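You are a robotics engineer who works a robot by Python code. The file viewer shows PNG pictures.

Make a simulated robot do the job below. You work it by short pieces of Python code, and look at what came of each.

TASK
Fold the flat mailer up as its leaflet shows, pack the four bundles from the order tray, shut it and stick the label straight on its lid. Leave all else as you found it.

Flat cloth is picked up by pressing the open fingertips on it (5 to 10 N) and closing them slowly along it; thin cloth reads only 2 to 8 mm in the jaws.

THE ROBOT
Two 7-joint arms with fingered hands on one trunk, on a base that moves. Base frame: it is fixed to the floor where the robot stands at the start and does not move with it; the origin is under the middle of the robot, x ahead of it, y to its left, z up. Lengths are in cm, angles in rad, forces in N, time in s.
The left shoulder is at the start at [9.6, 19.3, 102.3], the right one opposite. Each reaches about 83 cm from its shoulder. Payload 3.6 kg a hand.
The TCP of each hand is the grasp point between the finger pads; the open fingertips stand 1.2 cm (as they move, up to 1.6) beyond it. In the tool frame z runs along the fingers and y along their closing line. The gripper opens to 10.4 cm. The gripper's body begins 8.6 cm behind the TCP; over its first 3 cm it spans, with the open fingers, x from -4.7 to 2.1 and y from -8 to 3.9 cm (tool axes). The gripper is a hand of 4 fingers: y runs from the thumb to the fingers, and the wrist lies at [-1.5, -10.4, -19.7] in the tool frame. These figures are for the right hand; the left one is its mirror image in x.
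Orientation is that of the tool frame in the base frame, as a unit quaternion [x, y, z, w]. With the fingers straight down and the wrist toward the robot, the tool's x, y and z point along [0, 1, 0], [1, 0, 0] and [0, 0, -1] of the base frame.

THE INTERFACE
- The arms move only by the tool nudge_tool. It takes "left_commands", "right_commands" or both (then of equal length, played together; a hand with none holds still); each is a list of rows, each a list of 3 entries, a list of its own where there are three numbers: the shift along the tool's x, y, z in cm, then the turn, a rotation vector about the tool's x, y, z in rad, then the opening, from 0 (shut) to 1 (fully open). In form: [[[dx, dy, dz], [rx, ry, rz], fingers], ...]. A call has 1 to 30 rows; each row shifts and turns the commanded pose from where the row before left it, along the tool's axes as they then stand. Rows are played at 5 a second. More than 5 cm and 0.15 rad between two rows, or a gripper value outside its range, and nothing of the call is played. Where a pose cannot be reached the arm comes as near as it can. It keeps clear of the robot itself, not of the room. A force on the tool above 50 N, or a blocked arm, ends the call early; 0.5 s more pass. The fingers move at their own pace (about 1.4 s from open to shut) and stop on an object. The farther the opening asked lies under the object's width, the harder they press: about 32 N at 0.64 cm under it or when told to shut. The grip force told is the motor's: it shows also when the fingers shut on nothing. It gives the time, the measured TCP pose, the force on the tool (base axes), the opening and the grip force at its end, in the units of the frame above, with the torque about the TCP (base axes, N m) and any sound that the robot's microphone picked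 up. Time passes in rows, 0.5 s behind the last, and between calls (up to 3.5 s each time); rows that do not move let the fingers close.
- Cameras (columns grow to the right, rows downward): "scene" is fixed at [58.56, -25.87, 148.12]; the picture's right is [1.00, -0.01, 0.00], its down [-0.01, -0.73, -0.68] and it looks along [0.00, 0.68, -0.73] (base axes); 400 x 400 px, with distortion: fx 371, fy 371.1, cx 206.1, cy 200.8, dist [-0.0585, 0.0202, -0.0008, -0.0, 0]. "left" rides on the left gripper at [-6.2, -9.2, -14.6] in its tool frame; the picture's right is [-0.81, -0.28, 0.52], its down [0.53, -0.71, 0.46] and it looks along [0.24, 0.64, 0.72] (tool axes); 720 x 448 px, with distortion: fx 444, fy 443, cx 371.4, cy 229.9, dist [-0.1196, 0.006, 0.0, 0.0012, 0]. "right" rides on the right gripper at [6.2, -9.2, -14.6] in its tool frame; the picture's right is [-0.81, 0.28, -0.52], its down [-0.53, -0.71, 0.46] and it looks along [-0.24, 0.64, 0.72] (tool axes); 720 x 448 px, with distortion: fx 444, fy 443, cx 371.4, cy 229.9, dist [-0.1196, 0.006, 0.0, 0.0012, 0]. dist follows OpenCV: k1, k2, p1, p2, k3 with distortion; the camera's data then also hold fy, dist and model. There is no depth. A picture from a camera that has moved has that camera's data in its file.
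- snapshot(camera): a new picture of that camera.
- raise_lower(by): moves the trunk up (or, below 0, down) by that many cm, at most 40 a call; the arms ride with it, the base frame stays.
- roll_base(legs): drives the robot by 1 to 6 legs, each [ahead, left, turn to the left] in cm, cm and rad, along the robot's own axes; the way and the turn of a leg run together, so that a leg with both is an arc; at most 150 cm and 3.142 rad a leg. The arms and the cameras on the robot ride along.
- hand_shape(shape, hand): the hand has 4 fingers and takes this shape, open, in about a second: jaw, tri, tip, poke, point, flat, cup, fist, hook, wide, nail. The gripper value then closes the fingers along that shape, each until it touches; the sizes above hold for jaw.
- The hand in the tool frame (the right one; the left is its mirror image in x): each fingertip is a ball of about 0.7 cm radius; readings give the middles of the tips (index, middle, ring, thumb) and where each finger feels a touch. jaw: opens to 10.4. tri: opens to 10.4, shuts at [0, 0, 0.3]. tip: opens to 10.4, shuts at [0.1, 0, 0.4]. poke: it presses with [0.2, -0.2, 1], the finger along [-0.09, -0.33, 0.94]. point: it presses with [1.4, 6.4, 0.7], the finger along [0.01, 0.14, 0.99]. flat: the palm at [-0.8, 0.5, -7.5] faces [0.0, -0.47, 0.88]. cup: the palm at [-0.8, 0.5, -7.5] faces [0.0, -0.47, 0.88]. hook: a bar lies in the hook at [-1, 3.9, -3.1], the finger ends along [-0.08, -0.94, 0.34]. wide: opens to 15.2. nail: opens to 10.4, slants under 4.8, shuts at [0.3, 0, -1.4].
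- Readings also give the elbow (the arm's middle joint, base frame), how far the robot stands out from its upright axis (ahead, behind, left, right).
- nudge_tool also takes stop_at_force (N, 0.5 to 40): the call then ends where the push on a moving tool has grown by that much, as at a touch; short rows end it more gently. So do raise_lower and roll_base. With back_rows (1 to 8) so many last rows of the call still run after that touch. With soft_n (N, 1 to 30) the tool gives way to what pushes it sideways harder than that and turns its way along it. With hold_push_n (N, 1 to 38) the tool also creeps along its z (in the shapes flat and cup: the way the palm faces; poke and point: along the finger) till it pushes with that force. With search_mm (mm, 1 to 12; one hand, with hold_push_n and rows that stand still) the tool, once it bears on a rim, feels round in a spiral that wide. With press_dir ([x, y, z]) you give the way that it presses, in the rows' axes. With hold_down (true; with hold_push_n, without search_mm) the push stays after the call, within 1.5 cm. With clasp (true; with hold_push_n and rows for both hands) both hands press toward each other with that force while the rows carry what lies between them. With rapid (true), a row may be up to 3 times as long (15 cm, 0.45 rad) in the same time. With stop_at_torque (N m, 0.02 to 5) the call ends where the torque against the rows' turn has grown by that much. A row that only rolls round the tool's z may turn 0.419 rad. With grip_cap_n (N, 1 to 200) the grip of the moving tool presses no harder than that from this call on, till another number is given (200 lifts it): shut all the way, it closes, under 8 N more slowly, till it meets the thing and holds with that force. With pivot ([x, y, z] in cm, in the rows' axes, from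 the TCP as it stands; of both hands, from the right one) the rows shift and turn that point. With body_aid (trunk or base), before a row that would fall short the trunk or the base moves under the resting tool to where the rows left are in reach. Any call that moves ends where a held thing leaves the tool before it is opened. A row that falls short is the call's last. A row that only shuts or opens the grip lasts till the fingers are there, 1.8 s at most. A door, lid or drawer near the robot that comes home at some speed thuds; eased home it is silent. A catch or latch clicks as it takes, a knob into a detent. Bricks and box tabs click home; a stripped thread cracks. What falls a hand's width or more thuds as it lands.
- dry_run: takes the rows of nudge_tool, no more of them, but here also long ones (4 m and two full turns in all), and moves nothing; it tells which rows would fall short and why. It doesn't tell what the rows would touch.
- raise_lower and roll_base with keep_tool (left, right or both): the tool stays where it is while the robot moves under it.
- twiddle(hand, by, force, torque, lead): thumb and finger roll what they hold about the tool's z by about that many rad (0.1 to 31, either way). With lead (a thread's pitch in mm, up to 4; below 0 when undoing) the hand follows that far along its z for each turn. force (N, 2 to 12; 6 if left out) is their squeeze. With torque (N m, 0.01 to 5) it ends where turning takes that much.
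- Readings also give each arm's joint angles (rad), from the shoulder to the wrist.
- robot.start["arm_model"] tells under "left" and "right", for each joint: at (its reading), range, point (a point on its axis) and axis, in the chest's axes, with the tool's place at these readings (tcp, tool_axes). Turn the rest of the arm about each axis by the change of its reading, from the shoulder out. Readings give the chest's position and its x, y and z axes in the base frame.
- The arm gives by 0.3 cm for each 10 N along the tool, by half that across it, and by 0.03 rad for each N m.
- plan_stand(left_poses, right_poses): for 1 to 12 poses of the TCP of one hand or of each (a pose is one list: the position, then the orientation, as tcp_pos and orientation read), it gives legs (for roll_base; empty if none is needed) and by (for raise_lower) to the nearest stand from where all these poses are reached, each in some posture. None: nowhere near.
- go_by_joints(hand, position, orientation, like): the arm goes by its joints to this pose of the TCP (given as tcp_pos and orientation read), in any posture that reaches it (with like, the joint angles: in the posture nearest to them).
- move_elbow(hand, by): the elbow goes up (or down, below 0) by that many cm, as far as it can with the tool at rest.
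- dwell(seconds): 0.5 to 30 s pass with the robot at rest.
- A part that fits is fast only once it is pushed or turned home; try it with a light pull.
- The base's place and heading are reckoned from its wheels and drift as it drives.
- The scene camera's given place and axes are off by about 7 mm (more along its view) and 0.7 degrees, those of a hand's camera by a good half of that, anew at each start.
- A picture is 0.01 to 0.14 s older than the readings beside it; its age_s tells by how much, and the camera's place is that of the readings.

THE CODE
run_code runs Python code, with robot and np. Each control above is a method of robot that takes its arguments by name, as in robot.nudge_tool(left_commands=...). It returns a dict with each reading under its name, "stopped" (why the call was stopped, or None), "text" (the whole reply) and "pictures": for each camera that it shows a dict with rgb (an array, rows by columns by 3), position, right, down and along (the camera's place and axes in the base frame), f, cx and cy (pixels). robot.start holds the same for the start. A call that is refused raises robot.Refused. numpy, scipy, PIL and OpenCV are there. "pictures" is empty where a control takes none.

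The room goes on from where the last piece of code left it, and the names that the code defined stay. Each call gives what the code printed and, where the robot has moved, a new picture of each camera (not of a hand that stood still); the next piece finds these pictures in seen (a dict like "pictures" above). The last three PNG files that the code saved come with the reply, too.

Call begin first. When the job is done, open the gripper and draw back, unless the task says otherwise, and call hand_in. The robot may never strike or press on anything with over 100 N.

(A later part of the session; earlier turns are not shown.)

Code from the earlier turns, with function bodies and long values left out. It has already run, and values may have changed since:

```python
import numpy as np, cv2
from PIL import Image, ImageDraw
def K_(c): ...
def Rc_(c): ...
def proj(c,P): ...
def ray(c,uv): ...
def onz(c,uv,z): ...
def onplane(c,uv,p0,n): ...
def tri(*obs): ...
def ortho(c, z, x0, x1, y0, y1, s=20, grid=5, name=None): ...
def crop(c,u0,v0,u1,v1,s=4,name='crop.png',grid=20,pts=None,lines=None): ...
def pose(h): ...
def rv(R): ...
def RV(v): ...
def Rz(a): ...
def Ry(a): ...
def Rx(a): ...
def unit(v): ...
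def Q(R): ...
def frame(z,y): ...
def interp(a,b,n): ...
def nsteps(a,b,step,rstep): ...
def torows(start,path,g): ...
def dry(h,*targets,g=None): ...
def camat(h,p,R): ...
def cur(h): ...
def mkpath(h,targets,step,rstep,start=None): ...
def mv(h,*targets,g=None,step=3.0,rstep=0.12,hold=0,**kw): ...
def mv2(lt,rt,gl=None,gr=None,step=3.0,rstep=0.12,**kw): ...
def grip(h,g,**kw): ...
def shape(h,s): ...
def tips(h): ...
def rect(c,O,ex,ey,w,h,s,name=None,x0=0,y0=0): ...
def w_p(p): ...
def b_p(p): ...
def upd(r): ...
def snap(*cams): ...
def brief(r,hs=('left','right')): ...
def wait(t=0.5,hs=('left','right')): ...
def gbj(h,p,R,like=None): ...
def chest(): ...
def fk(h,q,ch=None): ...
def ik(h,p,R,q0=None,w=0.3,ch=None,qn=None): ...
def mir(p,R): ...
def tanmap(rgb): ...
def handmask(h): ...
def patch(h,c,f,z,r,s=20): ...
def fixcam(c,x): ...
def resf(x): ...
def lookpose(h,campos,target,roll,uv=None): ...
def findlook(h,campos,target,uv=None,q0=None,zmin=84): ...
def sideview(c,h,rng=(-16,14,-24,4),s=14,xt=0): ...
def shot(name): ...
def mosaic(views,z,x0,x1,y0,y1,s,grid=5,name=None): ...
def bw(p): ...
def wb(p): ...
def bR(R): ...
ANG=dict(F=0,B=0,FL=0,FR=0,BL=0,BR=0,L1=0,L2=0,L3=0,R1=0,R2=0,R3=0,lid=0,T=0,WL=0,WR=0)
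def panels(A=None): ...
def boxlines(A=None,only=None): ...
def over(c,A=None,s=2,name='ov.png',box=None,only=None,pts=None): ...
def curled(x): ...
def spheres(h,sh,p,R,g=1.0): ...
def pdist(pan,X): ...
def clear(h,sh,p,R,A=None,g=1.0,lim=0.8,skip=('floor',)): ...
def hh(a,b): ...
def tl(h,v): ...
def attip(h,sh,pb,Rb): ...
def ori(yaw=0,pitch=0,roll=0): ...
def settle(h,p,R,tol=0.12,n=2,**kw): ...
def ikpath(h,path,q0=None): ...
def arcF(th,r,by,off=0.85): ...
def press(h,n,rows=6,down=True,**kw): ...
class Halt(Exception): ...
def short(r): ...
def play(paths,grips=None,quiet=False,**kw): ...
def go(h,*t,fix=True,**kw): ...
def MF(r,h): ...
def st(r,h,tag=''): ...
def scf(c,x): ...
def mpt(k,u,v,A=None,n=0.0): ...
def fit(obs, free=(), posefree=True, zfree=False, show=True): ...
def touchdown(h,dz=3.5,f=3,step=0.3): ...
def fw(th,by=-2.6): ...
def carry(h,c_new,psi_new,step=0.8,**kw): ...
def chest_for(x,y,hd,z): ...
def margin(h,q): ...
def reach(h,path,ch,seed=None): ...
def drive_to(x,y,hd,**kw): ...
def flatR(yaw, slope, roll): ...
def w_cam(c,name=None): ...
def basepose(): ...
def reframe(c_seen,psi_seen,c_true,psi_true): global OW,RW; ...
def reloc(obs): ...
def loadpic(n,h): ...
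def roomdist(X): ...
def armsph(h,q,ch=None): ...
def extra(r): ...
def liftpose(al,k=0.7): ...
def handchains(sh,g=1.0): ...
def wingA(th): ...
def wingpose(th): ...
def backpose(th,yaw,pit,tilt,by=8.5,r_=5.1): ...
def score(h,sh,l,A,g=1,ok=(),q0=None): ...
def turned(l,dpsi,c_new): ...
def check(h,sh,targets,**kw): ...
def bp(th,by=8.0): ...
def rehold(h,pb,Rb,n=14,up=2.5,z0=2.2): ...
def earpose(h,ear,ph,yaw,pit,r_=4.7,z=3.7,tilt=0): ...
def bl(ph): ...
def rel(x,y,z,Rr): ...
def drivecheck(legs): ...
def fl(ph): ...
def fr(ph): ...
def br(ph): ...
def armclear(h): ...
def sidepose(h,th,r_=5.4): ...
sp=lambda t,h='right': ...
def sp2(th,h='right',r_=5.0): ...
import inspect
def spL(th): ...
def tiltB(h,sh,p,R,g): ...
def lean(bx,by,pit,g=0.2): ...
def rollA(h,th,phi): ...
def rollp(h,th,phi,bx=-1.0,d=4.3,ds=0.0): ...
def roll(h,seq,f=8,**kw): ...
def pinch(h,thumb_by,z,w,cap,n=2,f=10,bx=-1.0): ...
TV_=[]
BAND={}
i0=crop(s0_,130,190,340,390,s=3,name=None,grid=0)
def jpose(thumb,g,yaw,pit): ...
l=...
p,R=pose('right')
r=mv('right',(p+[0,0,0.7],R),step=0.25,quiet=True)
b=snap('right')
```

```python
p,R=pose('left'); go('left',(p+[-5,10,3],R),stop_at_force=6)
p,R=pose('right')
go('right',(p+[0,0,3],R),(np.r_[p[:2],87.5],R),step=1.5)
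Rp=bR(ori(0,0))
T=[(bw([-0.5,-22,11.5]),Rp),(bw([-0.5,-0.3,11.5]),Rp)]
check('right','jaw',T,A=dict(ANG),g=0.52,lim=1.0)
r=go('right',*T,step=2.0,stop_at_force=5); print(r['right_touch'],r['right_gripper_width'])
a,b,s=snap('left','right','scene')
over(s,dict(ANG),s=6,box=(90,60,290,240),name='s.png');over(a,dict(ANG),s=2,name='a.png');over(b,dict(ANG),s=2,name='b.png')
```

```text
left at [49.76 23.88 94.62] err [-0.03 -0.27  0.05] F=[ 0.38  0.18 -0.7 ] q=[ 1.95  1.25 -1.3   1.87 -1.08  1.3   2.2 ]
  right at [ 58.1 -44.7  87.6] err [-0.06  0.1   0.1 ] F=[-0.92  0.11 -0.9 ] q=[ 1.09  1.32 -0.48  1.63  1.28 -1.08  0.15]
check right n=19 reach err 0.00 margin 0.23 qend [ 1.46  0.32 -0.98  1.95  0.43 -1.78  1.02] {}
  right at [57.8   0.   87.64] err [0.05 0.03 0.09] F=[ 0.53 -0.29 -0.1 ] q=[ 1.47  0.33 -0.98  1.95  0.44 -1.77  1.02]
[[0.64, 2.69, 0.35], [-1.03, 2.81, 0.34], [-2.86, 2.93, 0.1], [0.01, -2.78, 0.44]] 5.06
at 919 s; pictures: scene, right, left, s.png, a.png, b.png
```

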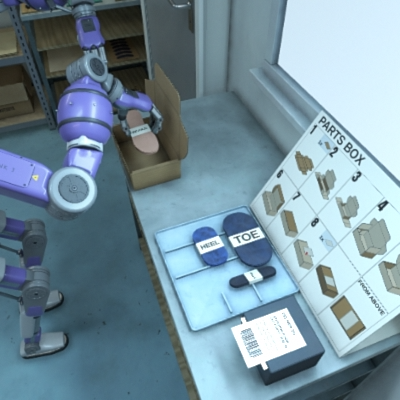

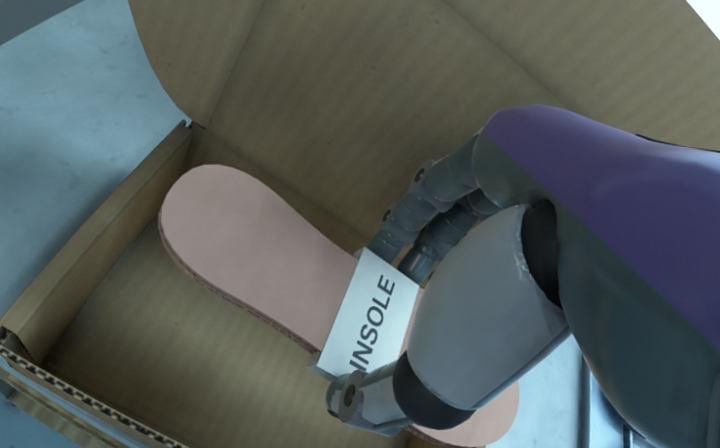

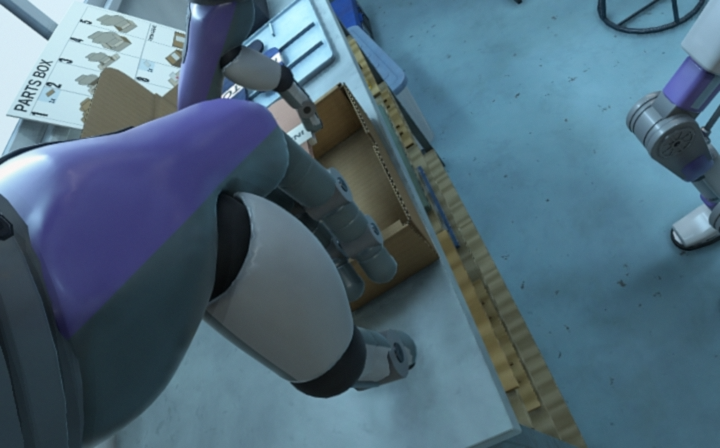

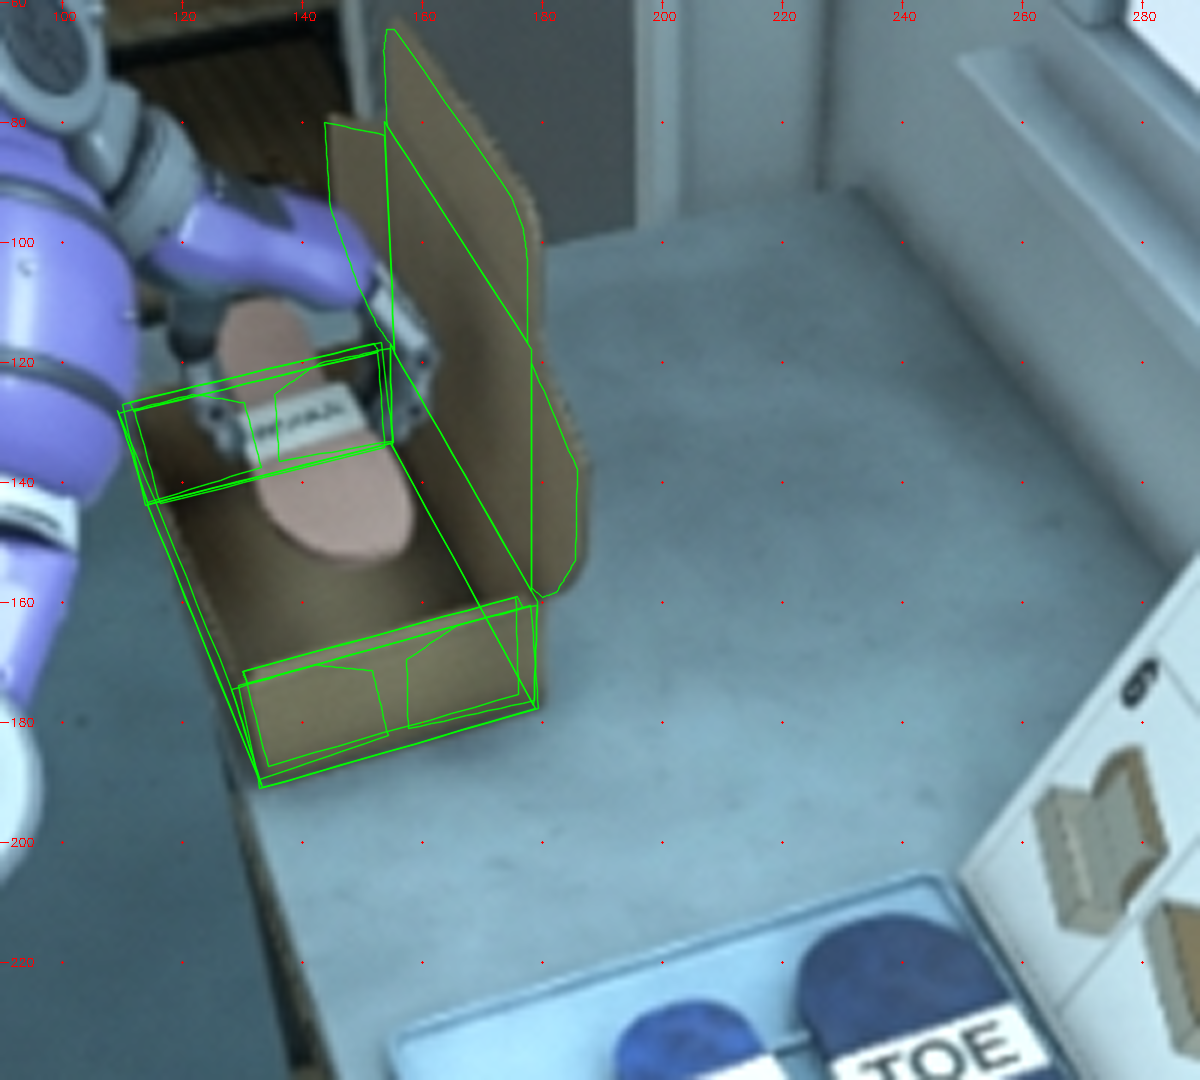

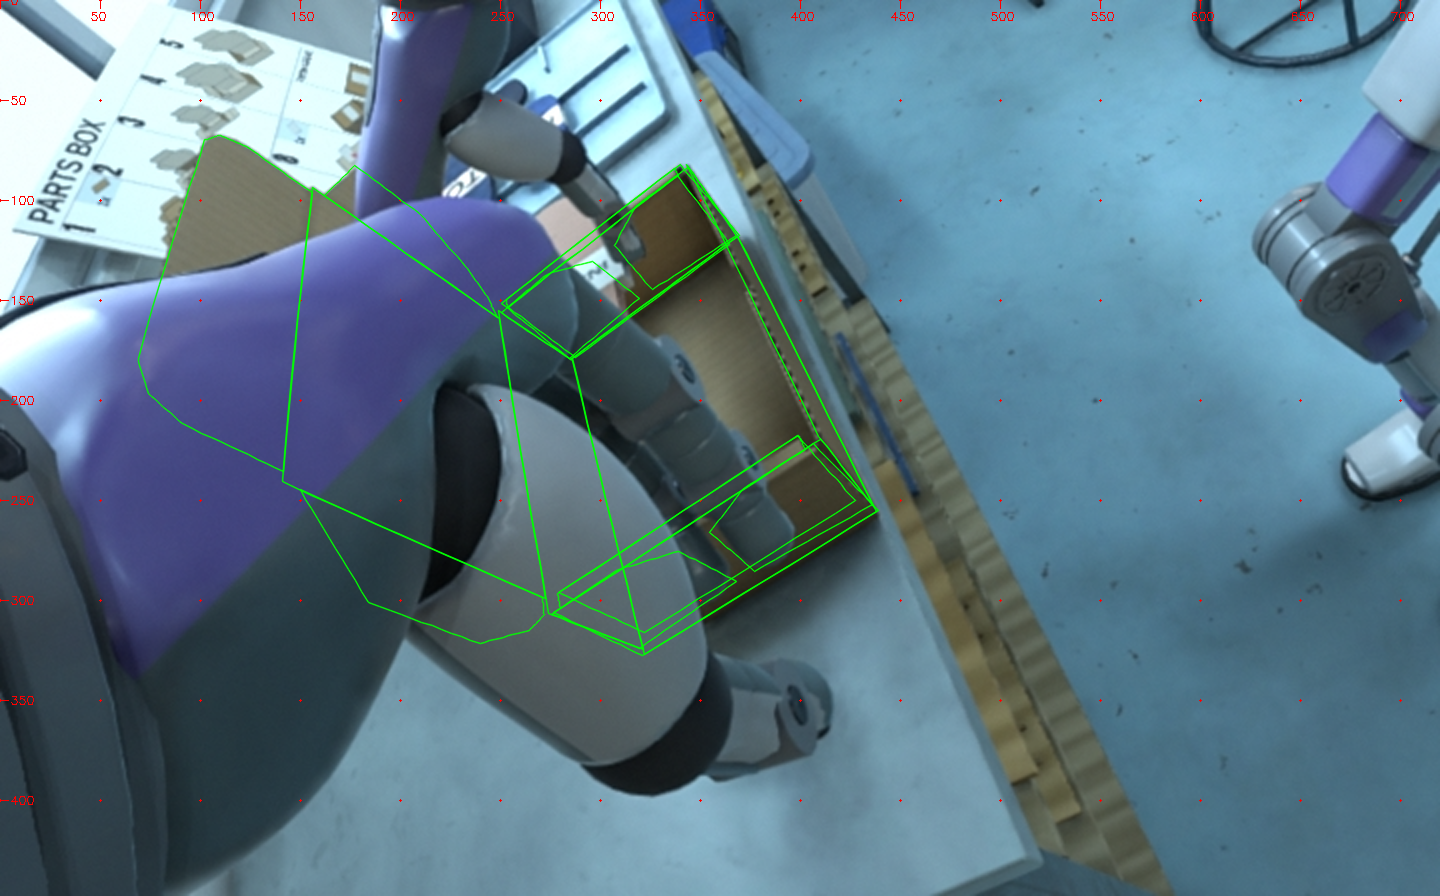

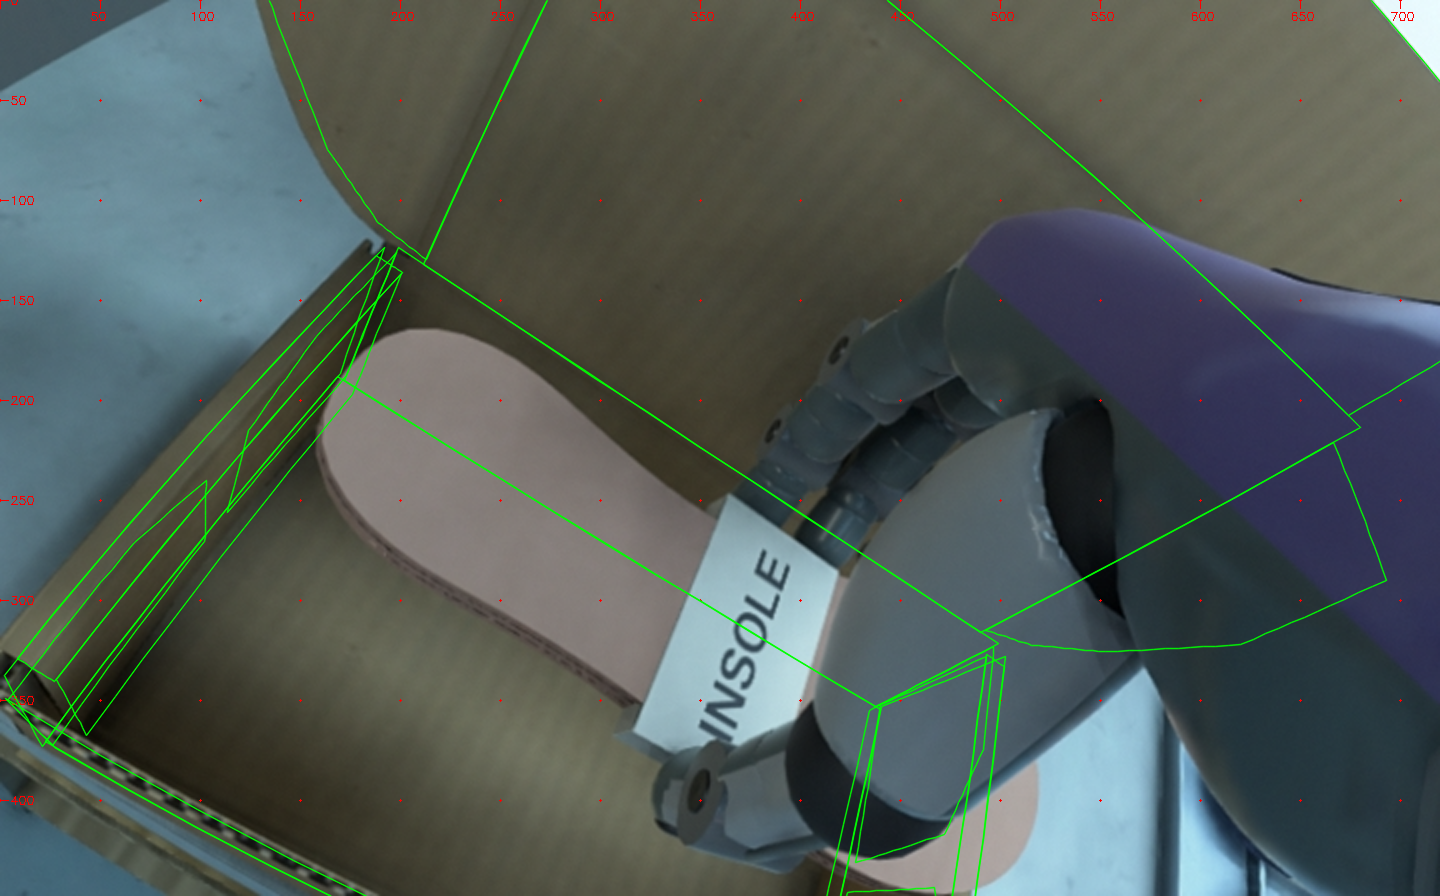

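```python
obs=[(b,('L1',6.55,6.78,-0.1),(184,120)),(b,('B',6.3,11.0),(193,121)),(b,('L1',6.55,-6.78,-0.1),(2,326)),(a,('floor',-6.8,11.4),(438,257)),(a,('F',6.3,-11.0),(344,83)),(a,('F',6.3,11.0),(410,221)),(a,('lid',12.9,-10.2),(156,93)),(b,('lid',0,10.2),('lid',12,10.2),(240,60))]
fit(obs,free=['F','B','L1'])
Rp=bR(ori(0,0))
go('right',(bw([0.2,-0.25,9]),Rp),(bw([0.2,-0.25,3.0]),Rp),step=1.2,stop_at_force=3)
r=touchdown('right',2.0,f=2,step=0.2); print(wb(tips('right')))
a,b,s=snap('left','right','scene')
over(b,dict(ANG),s=2,name='b.png')
```

```text
fit c [58.51  0.51 76.05] psi 4.18 deg {'F': np.float64(83.5), 'B': np.float64(86.8), 'L1': np.float64(90.3)} res [ 6.2 -3.9  3.2 -0.8 -1.6  1.7  0.1  1.5 -1.3 -0.  -0.  -2.   0.8  0.1  1.1]
  right at [58.78  0.16 79.13] err [ 0.05 -0.12  0.08] F=[ 0.32 -0.01 -0.4 ] q=[ 1.35  0.34 -1.08  1.82  0.31 -1.56  1.03]
  !! ["stopped in row 9 (right hand): the force on the tool changed by as much as was asked; the commanded pose now lies on the row's line, as far along as the tool got"]
touchdown tip [3.25 0.27 1.1 ] F [ 0.18 -0.38  0.8 ] touch [[0.54, 2.59, 0.41], [-1.13, 2.78, 0.45], [-2.82, 2.72, 0.12], [-0.03, -2.81, 0.3]] | stopped in row 9 (right hand): the force on the tool changed by as much as was asked; the commanded pose now lies on the row's line, as far along as the tool got 
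[[ 3.25  0.27  1.1 ]
 [ 3.39 -1.36  1.13]
 [ 3.55 -3.02  1.51]
 [-3.25 -0.23  1.18]]
at 926 s; pictures: scene, right, b.png
```

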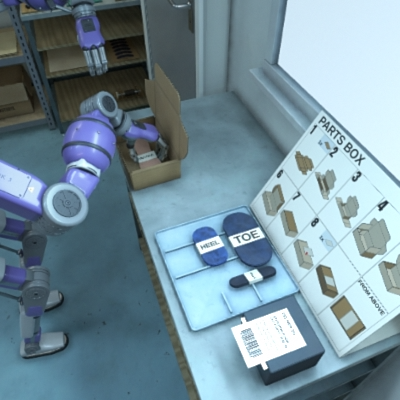

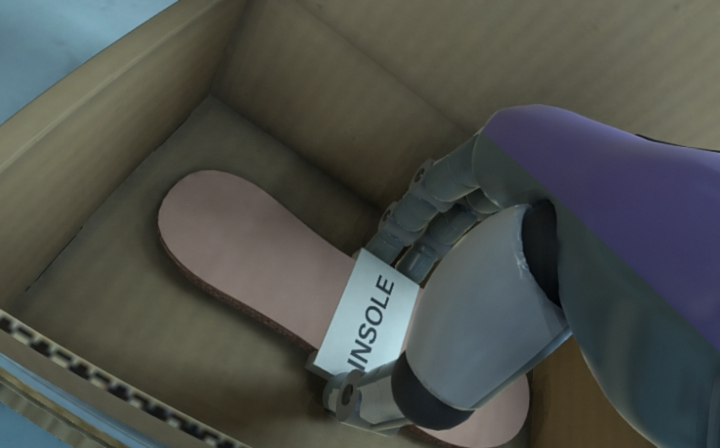

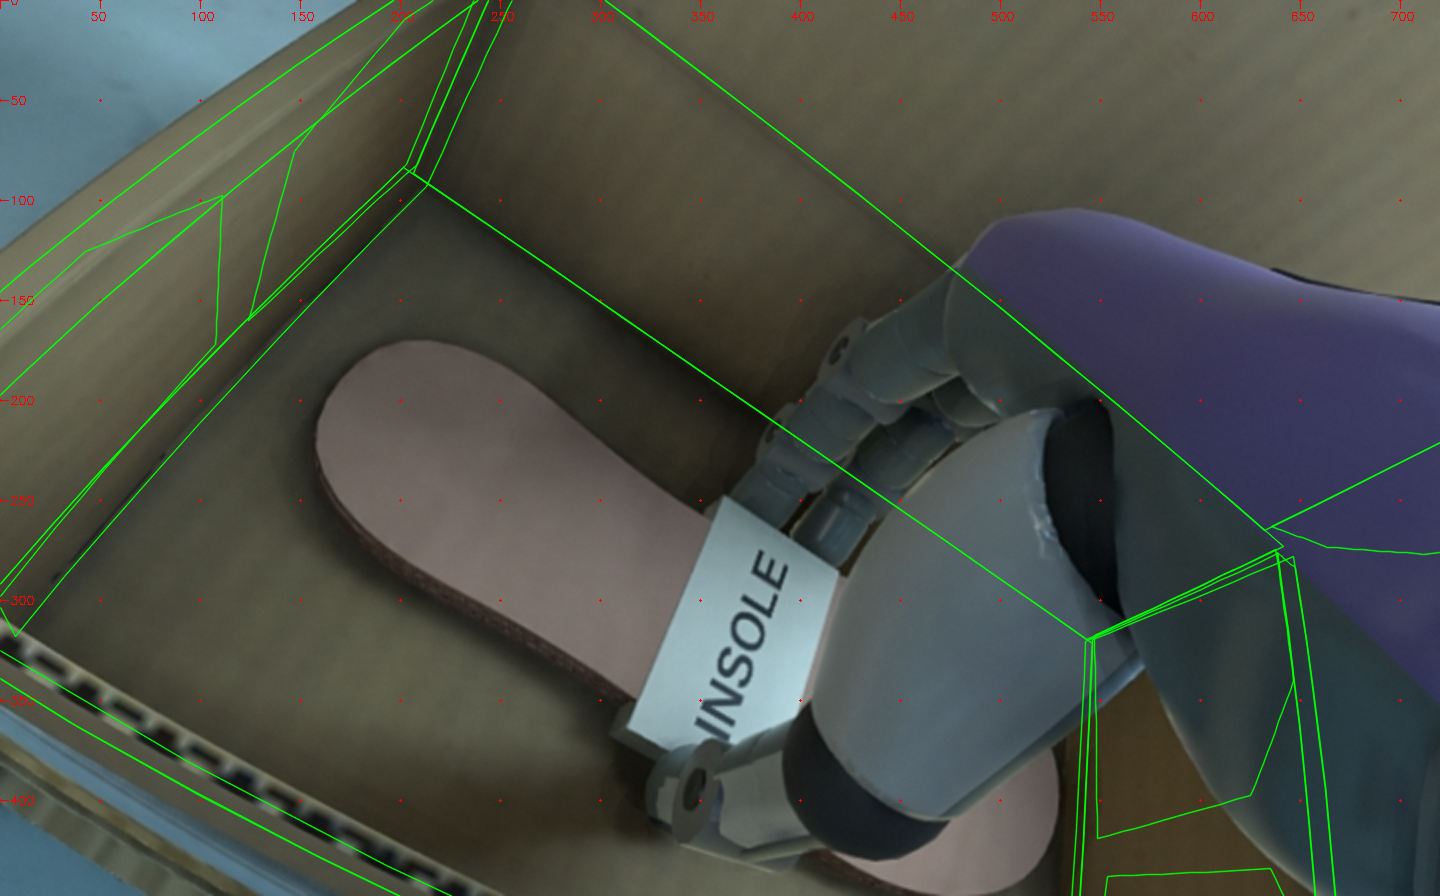

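```python
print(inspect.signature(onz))
for nm_,uv,z in (('heel end',(168,190),77.35),('toe end',(529,395),77.35),('left foot',(150,157),76.3),('left foot',(80,230),76.3),('right foot',(533,400),76.3),('right foot',(534,375),76.3)):
    print(nm_,wb(onz(b,uv,z)).round(2))
```

```text
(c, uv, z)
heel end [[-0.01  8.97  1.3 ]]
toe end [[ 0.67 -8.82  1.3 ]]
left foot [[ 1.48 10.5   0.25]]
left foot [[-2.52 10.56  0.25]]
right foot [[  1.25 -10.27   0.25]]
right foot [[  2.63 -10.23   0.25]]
at 926 s; pictures: none, as the robot has not moved
```

```python
p,R=pose('right')
r=play({'right':[(p+[0,0,0.05],R)]*3},{'right':[0.62]*3},quiet=True); st(r,'right','open')
go('right',(p+[-0.4,0,4],R),(bw([-0.6,-0.3,11.5]),R),step=1.5,stop_at_force=4)
b=snap('right'); over(b,dict(ANG),s=1.5,name='b.png')
l=jpose([60.5,-36,87.5],0.66,3.5,0)
go('right',(bw([-0.6,-20,11.5]),R),l,g=0.66,stop_at_force=6)
TV_.append(snap('right'))
ortho(TV_[-1],77.85,52,82,-58,-24,s=32,name='o2.png',grid=2)
```

```text
open tip [4.24 0.4  1.21] F [-0.13  0.1   0.24] touch None | None []
  right at [58.01  0.25 87.6 ] err [0.08 0.08 0.05] F=[-0.19  0.07  0.  ] q=[ 1.46  0.32 -0.98  1.94  0.42 -1.78  1.01]
  right at [ 64.72 -35.69  87.81] err [-0.01  0.05  0.06] F=[-0.38 -0.18 -0.6 ] q=[ 1.3   1.02 -0.57  1.62  1.   -1.22  0.29]
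at 949 s; pictures: scene, right, b.png, o2.png
```

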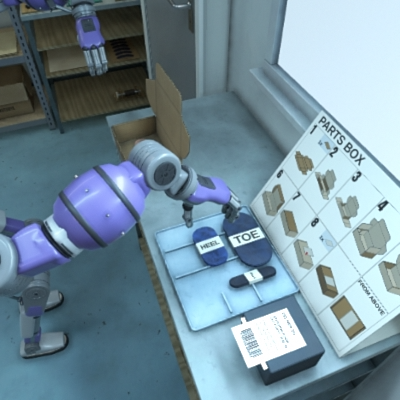

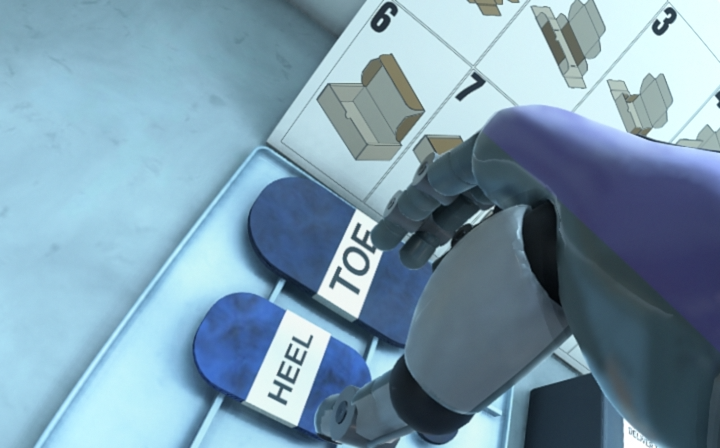

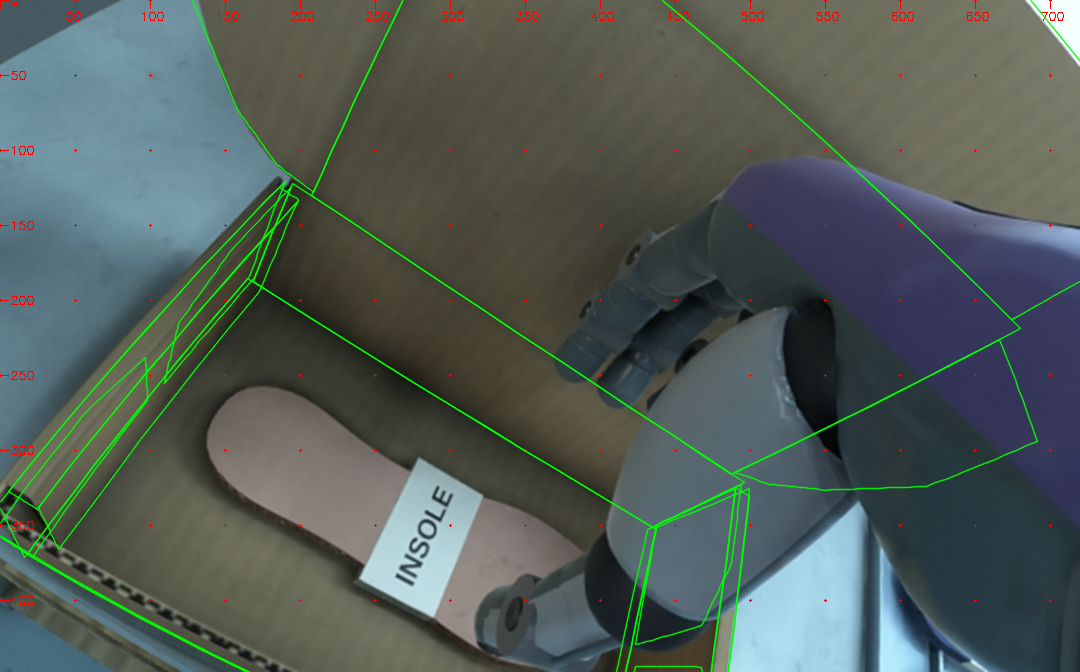

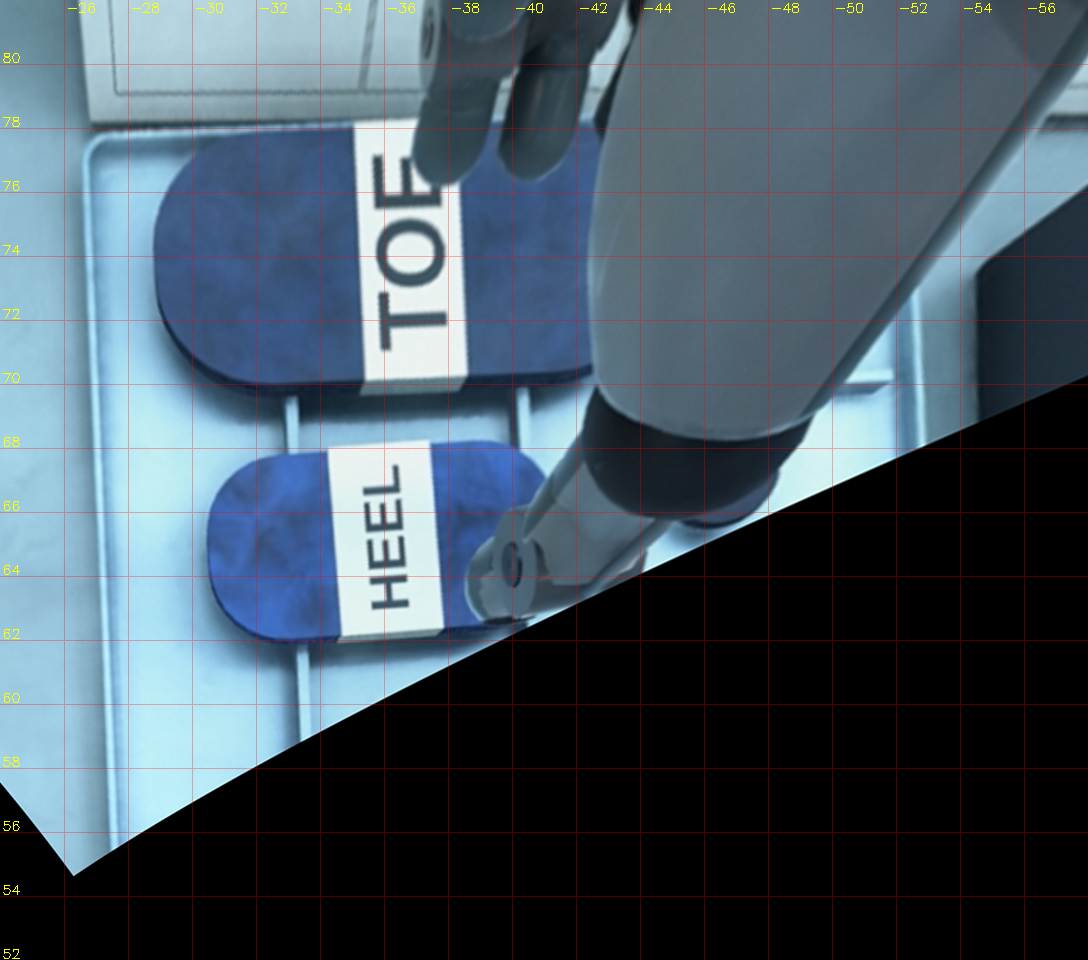

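```python
l=jpose([56.3,-38.6,77.45],0.2,1.5,2)
go('right',(l[0]+[0,0,6],l[1]),g=0.2,stop_at_force=6)
b=snap('right'); ortho(b,77.25,50,66,-50,-26,s=32,name='o1.png',grid=2)
go('right',l,step=1.0,stop_at_force=2.5); print(tips('right'))
l2=jpose([54.0,-38.6,77.45],0.2,1.5,2)
r=mv('right',l2,step=0.3,stop_at_force=4,quiet=True); st(r,'right','pull'); print(tips('right'))
go('right',(l2[0]+[0.6,0,0.2],l2[1]),(l2[0]+[0.6,0,4],l2[1]),step=1.0)
l=jpose([63,-33,88.5],0.85,1.5,0)
go('right',l,g=0.85,stop_at_force=6)
TV_.append(snap('right'))
ortho(TV_[-1],77.85,52,82,-58,-24,s=32,name='o2.png',grid=2)
s=snap('scene');Image.fromarray(np.hstack([i0,crop(s,130,190,340,390,s=3,name=None,grid=0)])).save('cmp.png')
```

```text
right at [ 58.05 -38.61  83.79] err [-0.08 -0.06  0.03] F=[ 0.06 -0.13 -1.  ] q=[ 0.94  1.31 -0.5   1.84  1.03 -0.92  0.47]
  !! ["stopped in row 7 (right hand): the force on the tool changed by as much as was asked; the commanded pose now lies on the row's line, as far along as the tool got"]
t=955.8 stop=stopped in row 7 (right hand): the force on the tool changed by as much as was asked; the commanded pose now lies on the row's line, as far along as the tool got
  right p=[ 58.14 -38.46  78.  ] F=[-0.94  0.33  1.  ] T=[-0.03 -0.03  0.  ] w=2.11 gf=0.1
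  ! right_touch: [-, -, [-2.92, 1.59, 0.83], -]
  ! stops so far: 1
  ! stopped in row 7 (right hand): the force on the tool changed by as much as was asked; the commanded pose now lies on the row's line, as far along as the tool got
Traceback (most recent call last):
  File "code156", line 4, in <module>
    go('right',l,step=1.0,stop_at_force=2.5); print(tips('right'))
    ~~^^^^^^^^^^^^^^^^^^^^^^^^^^^^^^^^^^^^^^
Halt: move of right ended early
at 956 s; pictures: scene, right, o1.png
```

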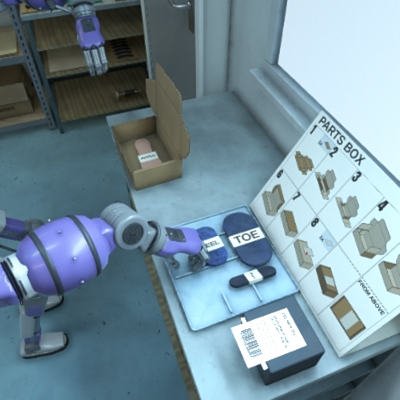

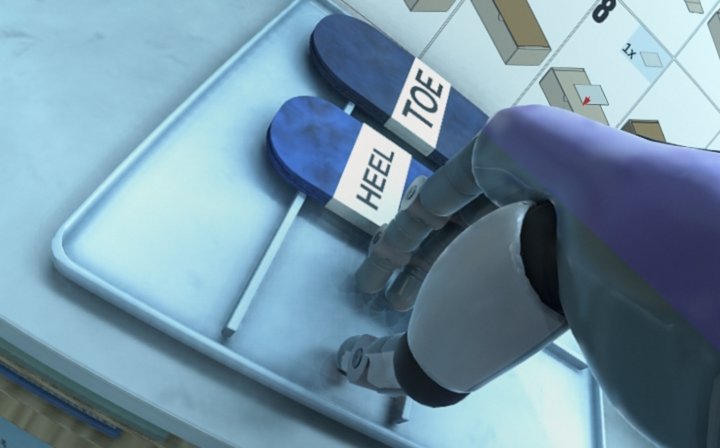

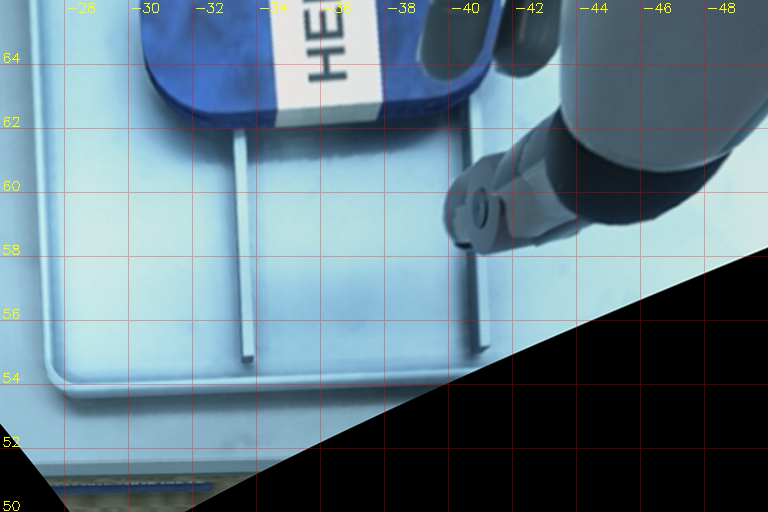

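```python
l=jpose([56.3,-36.9,77.5],0.2,1.5,2)
go('right',(l[0]+[0,0,0.8],l[1]),step=1.0)
go('right',l,step=0.4,stop_at_force=2.5); print(tips('right'))
l2=jpose([53.9,-36.9,77.5],0.2,1.5,2)
r=mv('right',l2,step=0.3,stop_at_force=4,quiet=True); st(r,'right','pull'); print(tips('right'))
go('right',(l2[0]+[0.6,0,0.2],l2[1]),(l2[0]+[0.6,0,4],l2[1]),step=1.0)
l=jpose([63,-33,88.5],0.85,1.5,0)
go('right',l,g=0.85,stop_at_force=6)
TV_.append(snap('right'))
ortho(TV_[-1],77.85,52,82,-58,-24,s=32,name='o2.png',grid=2)
s=snap('scene');Image.fromarray(np.hstack([i0,crop(s,130,190,340,390,s=3,name=None,grid=0)])).save('cmp.png')
```

```text
right at [ 58.11 -36.86  78.61] err [-0.02 -0.01 -0.  ] F=[ 0.22 -0.29  0.5 ] q=[ 0.89  1.2  -0.54  1.81  0.86 -0.89  0.53]
  right at [ 58.06 -36.93  77.76] err [-0.07 -0.08 -0.05] F=[-0.42 -0.28  0.  ] q=[ 0.88  1.2  -0.54  1.8   0.87 -0.85  0.51]
[[ 59.8  -36.27  77.42]
 [ 59.89 -38.02  77.42]
 [ 59.86 -39.68  77.79]
 [ 56.32 -36.97  77.33]]
pull tip [ -3.48 -36.23   1.45] F [ 0.98  1.56 -0.5 ] touch [None, None, None, [0.27, -2.73, 0.56]] | None []
[[ 57.69 -35.87  77.5 ]
 [ 57.78 -37.62  77.5 ]
 [ 57.75 -39.28  77.86]
 [ 54.21 -36.57  77.39]]
  right at [ 56.29 -36.84  81.63] err [-0.04  0.02 -0.18] F=[-0.01 -0.63 -0.7 ] q=[ 0.84  1.32 -0.48  1.92  0.93 -0.88  0.58]
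  right at [ 68.32 -32.84  88.72] err [ 0.1   0.03 -0.03] F=[-1.39 -0.04 -0.2 ] q=[ 1.41  0.87 -0.6   1.53  0.88 -1.28  0.34]
at 970 s; pictures: scene, right, o2.png, cmp.png
```

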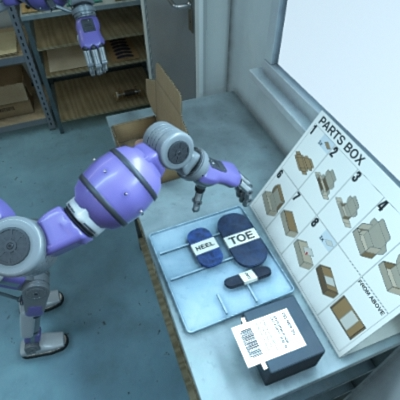

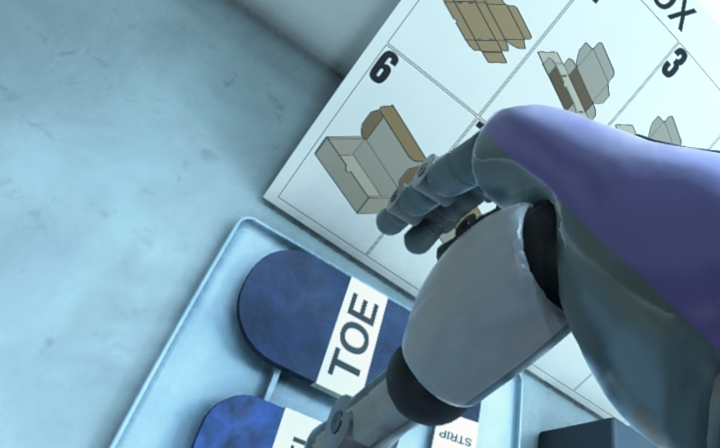

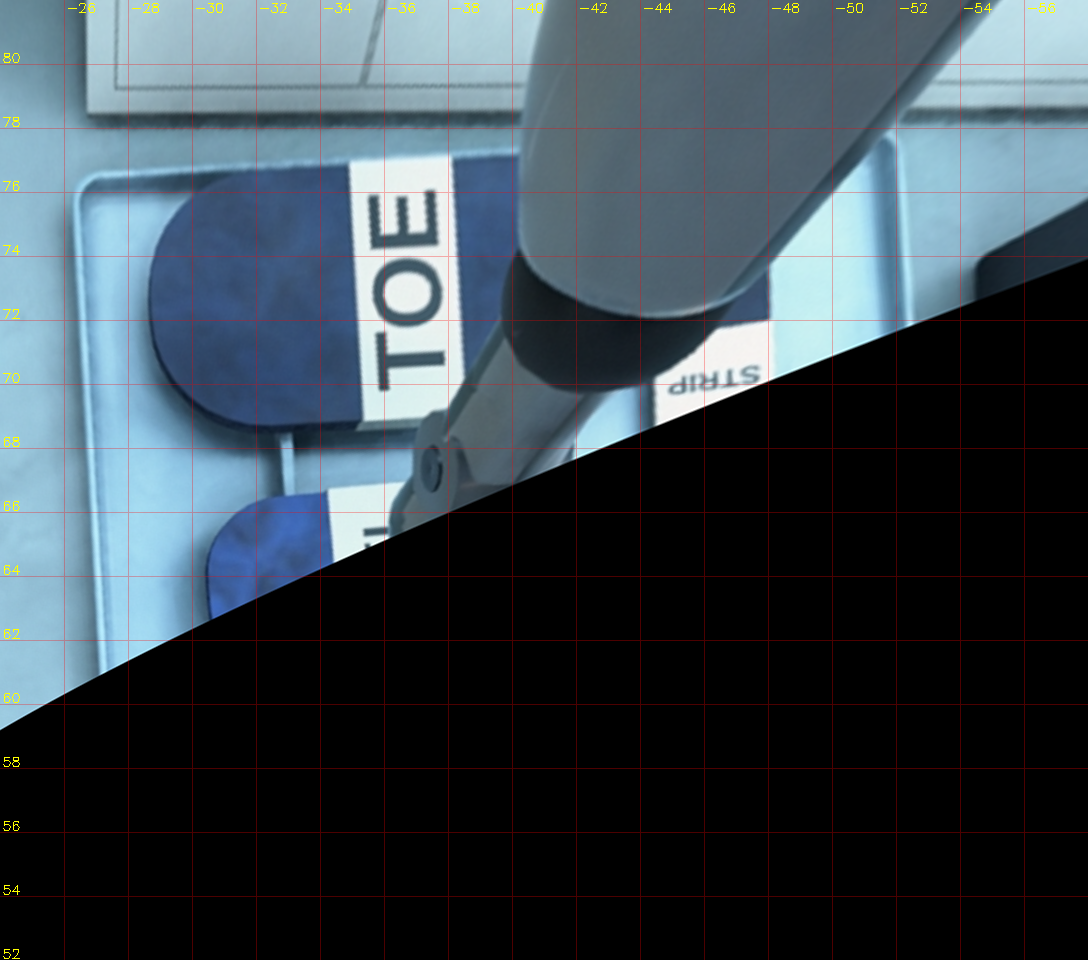

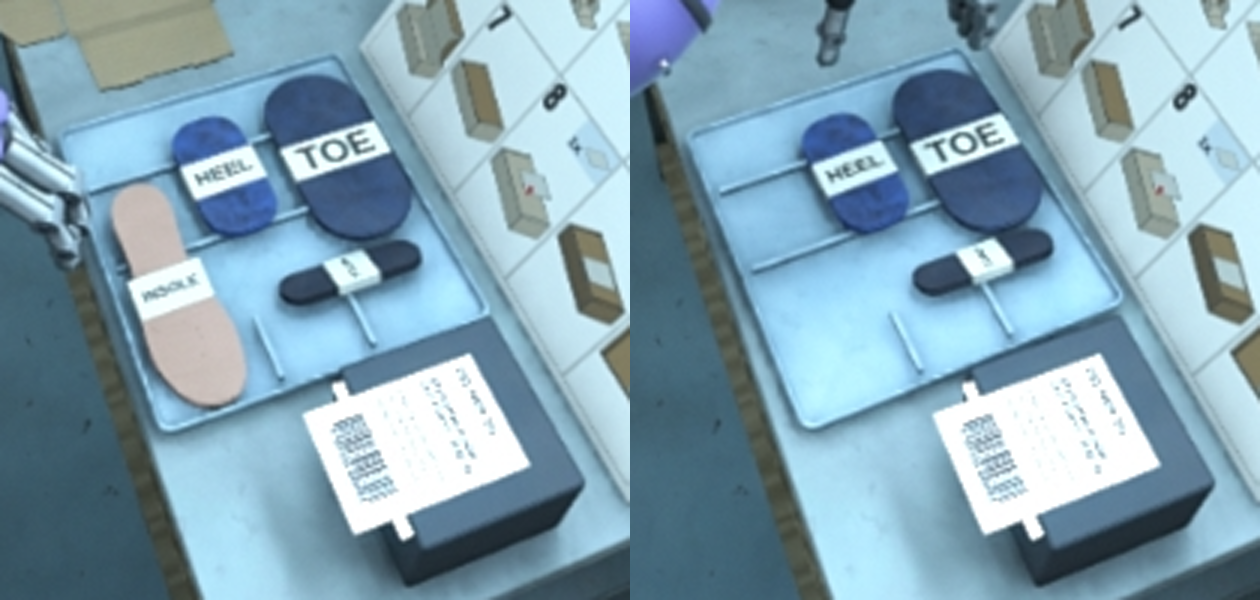

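```python
print(tri((TV_[3],(383,16)),(TV_[4],(384,67)),(s,(280,191))))
l=jpose([67.8,-36.6,77.55],0.87,2.8,3.2)
print(l[0]+l[1]@np.array([-1.1,0.7+5.2*0.87,0.4]))
go('right',(l[0]+[0,0,6],l[1]),(l[0]+[0,0,2.0],l[1]),g=0.87,step=1.5,stop_at_force=3)
print(tips('right'))
b=snap('right'); tp=tips('right')-[0,0,2.0]
crop(b,150,100,560,448,s=2.6,name='b.png',grid=50,pts=np.vstack([tp]+[tp[i]+0.72*np.c_[np.cos(np.linspace(0,6.28,13)),np.sin(np.linspace(0,6.28,13)),np.zeros(13)]+[0,0,77.85-tp[i][2]] for i in (0,1,3)]))
```

```text
(array([ 87.03, -29.11,  85.34]), array([1.55, 1.23, 2.76]))
[ 78.38 -37.18  77.99]
  right at [ 73.12 -36.27  80.11] err [0.03 0.08 0.01] F=[-0.27  0.73  0.3 ] q=[ 1.39  0.74 -0.61  1.12  0.89 -0.97  0.06]
[[ 78.4  -35.47  80.08]
 [ 78.4  -37.12  80.01]
 [ 78.45 -38.91  80.36]
 [ 67.69 -36.45  79.54]]
at 976 s; pictures: scene, right, b.png
```

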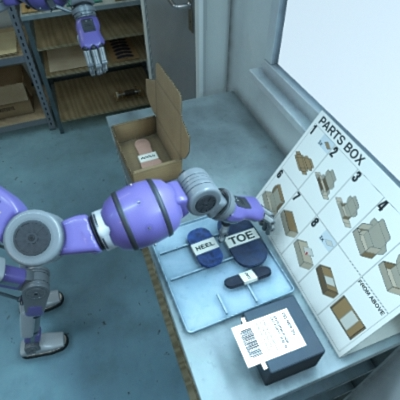

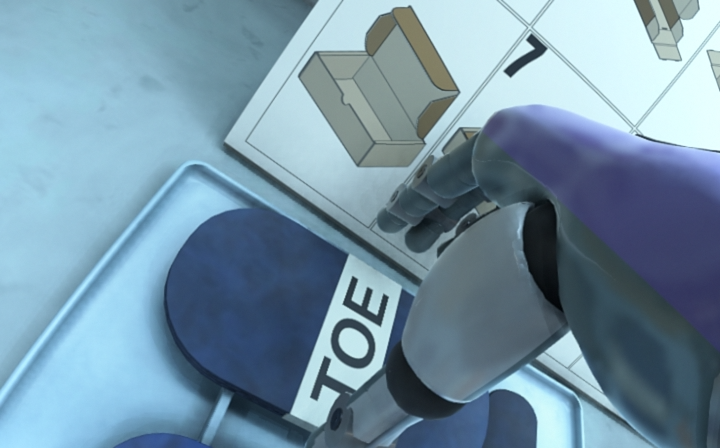

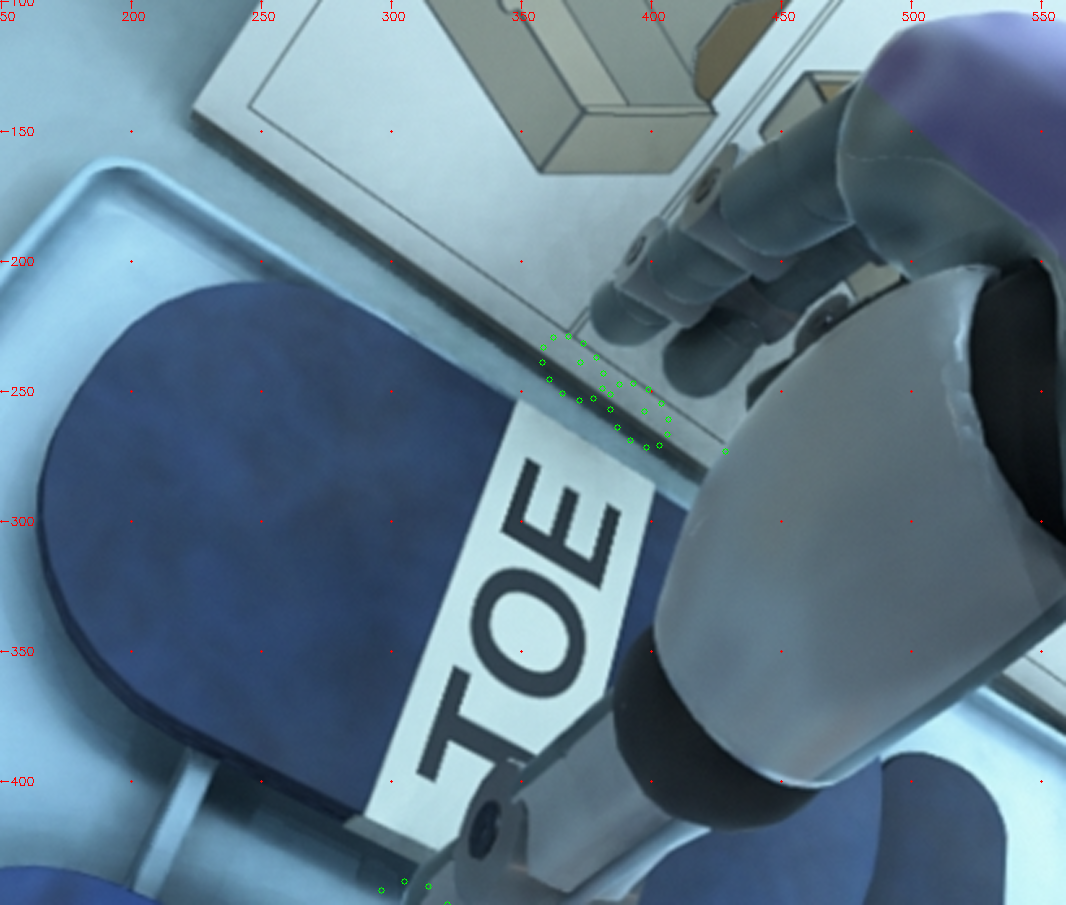

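```python
l=jpose([67.9,-36.5,77.55],0.83,2.8,2.5)
go('right',(l[0]+[0,0,1.2],l[1]),g=0.83,step=1.0,stop_at_force=3); print(tips('right'))
r=touchdown('right',1.25,f=1.8,step=0.15); print(tips('right'))
b=snap('right'); crop(b,150,100,560,448,s=2.6,name='b.png',grid=50)
```

```text
right at [ 73.09 -36.36  79.25] err [ 0.1  -0.11  0.03] F=[-0.16  1.65  0.4 ] q=[ 1.38  0.72 -0.61  1.1   0.89 -0.97  0.05]
[[ 77.96 -35.59  79.03]
 [ 78.22 -37.23  79.15]
 [ 78.32 -38.94  79.5 ]
 [ 67.97 -36.55  78.72]]
touchdown tip [ 16.73 -37.24   1.68] F [0.01 0.32 0.8 ] touch [[0.55, 4.78, 0.83], [-1.19, 4.74, 0.92], None, None] | None []
[[ 77.92 -35.41  77.73]
 [ 78.2  -37.01  77.73]
 [ 78.27 -38.77  78.19]
 [ 67.93 -36.38  77.38]]
at 980 s; pictures: scene, right, b.png
```

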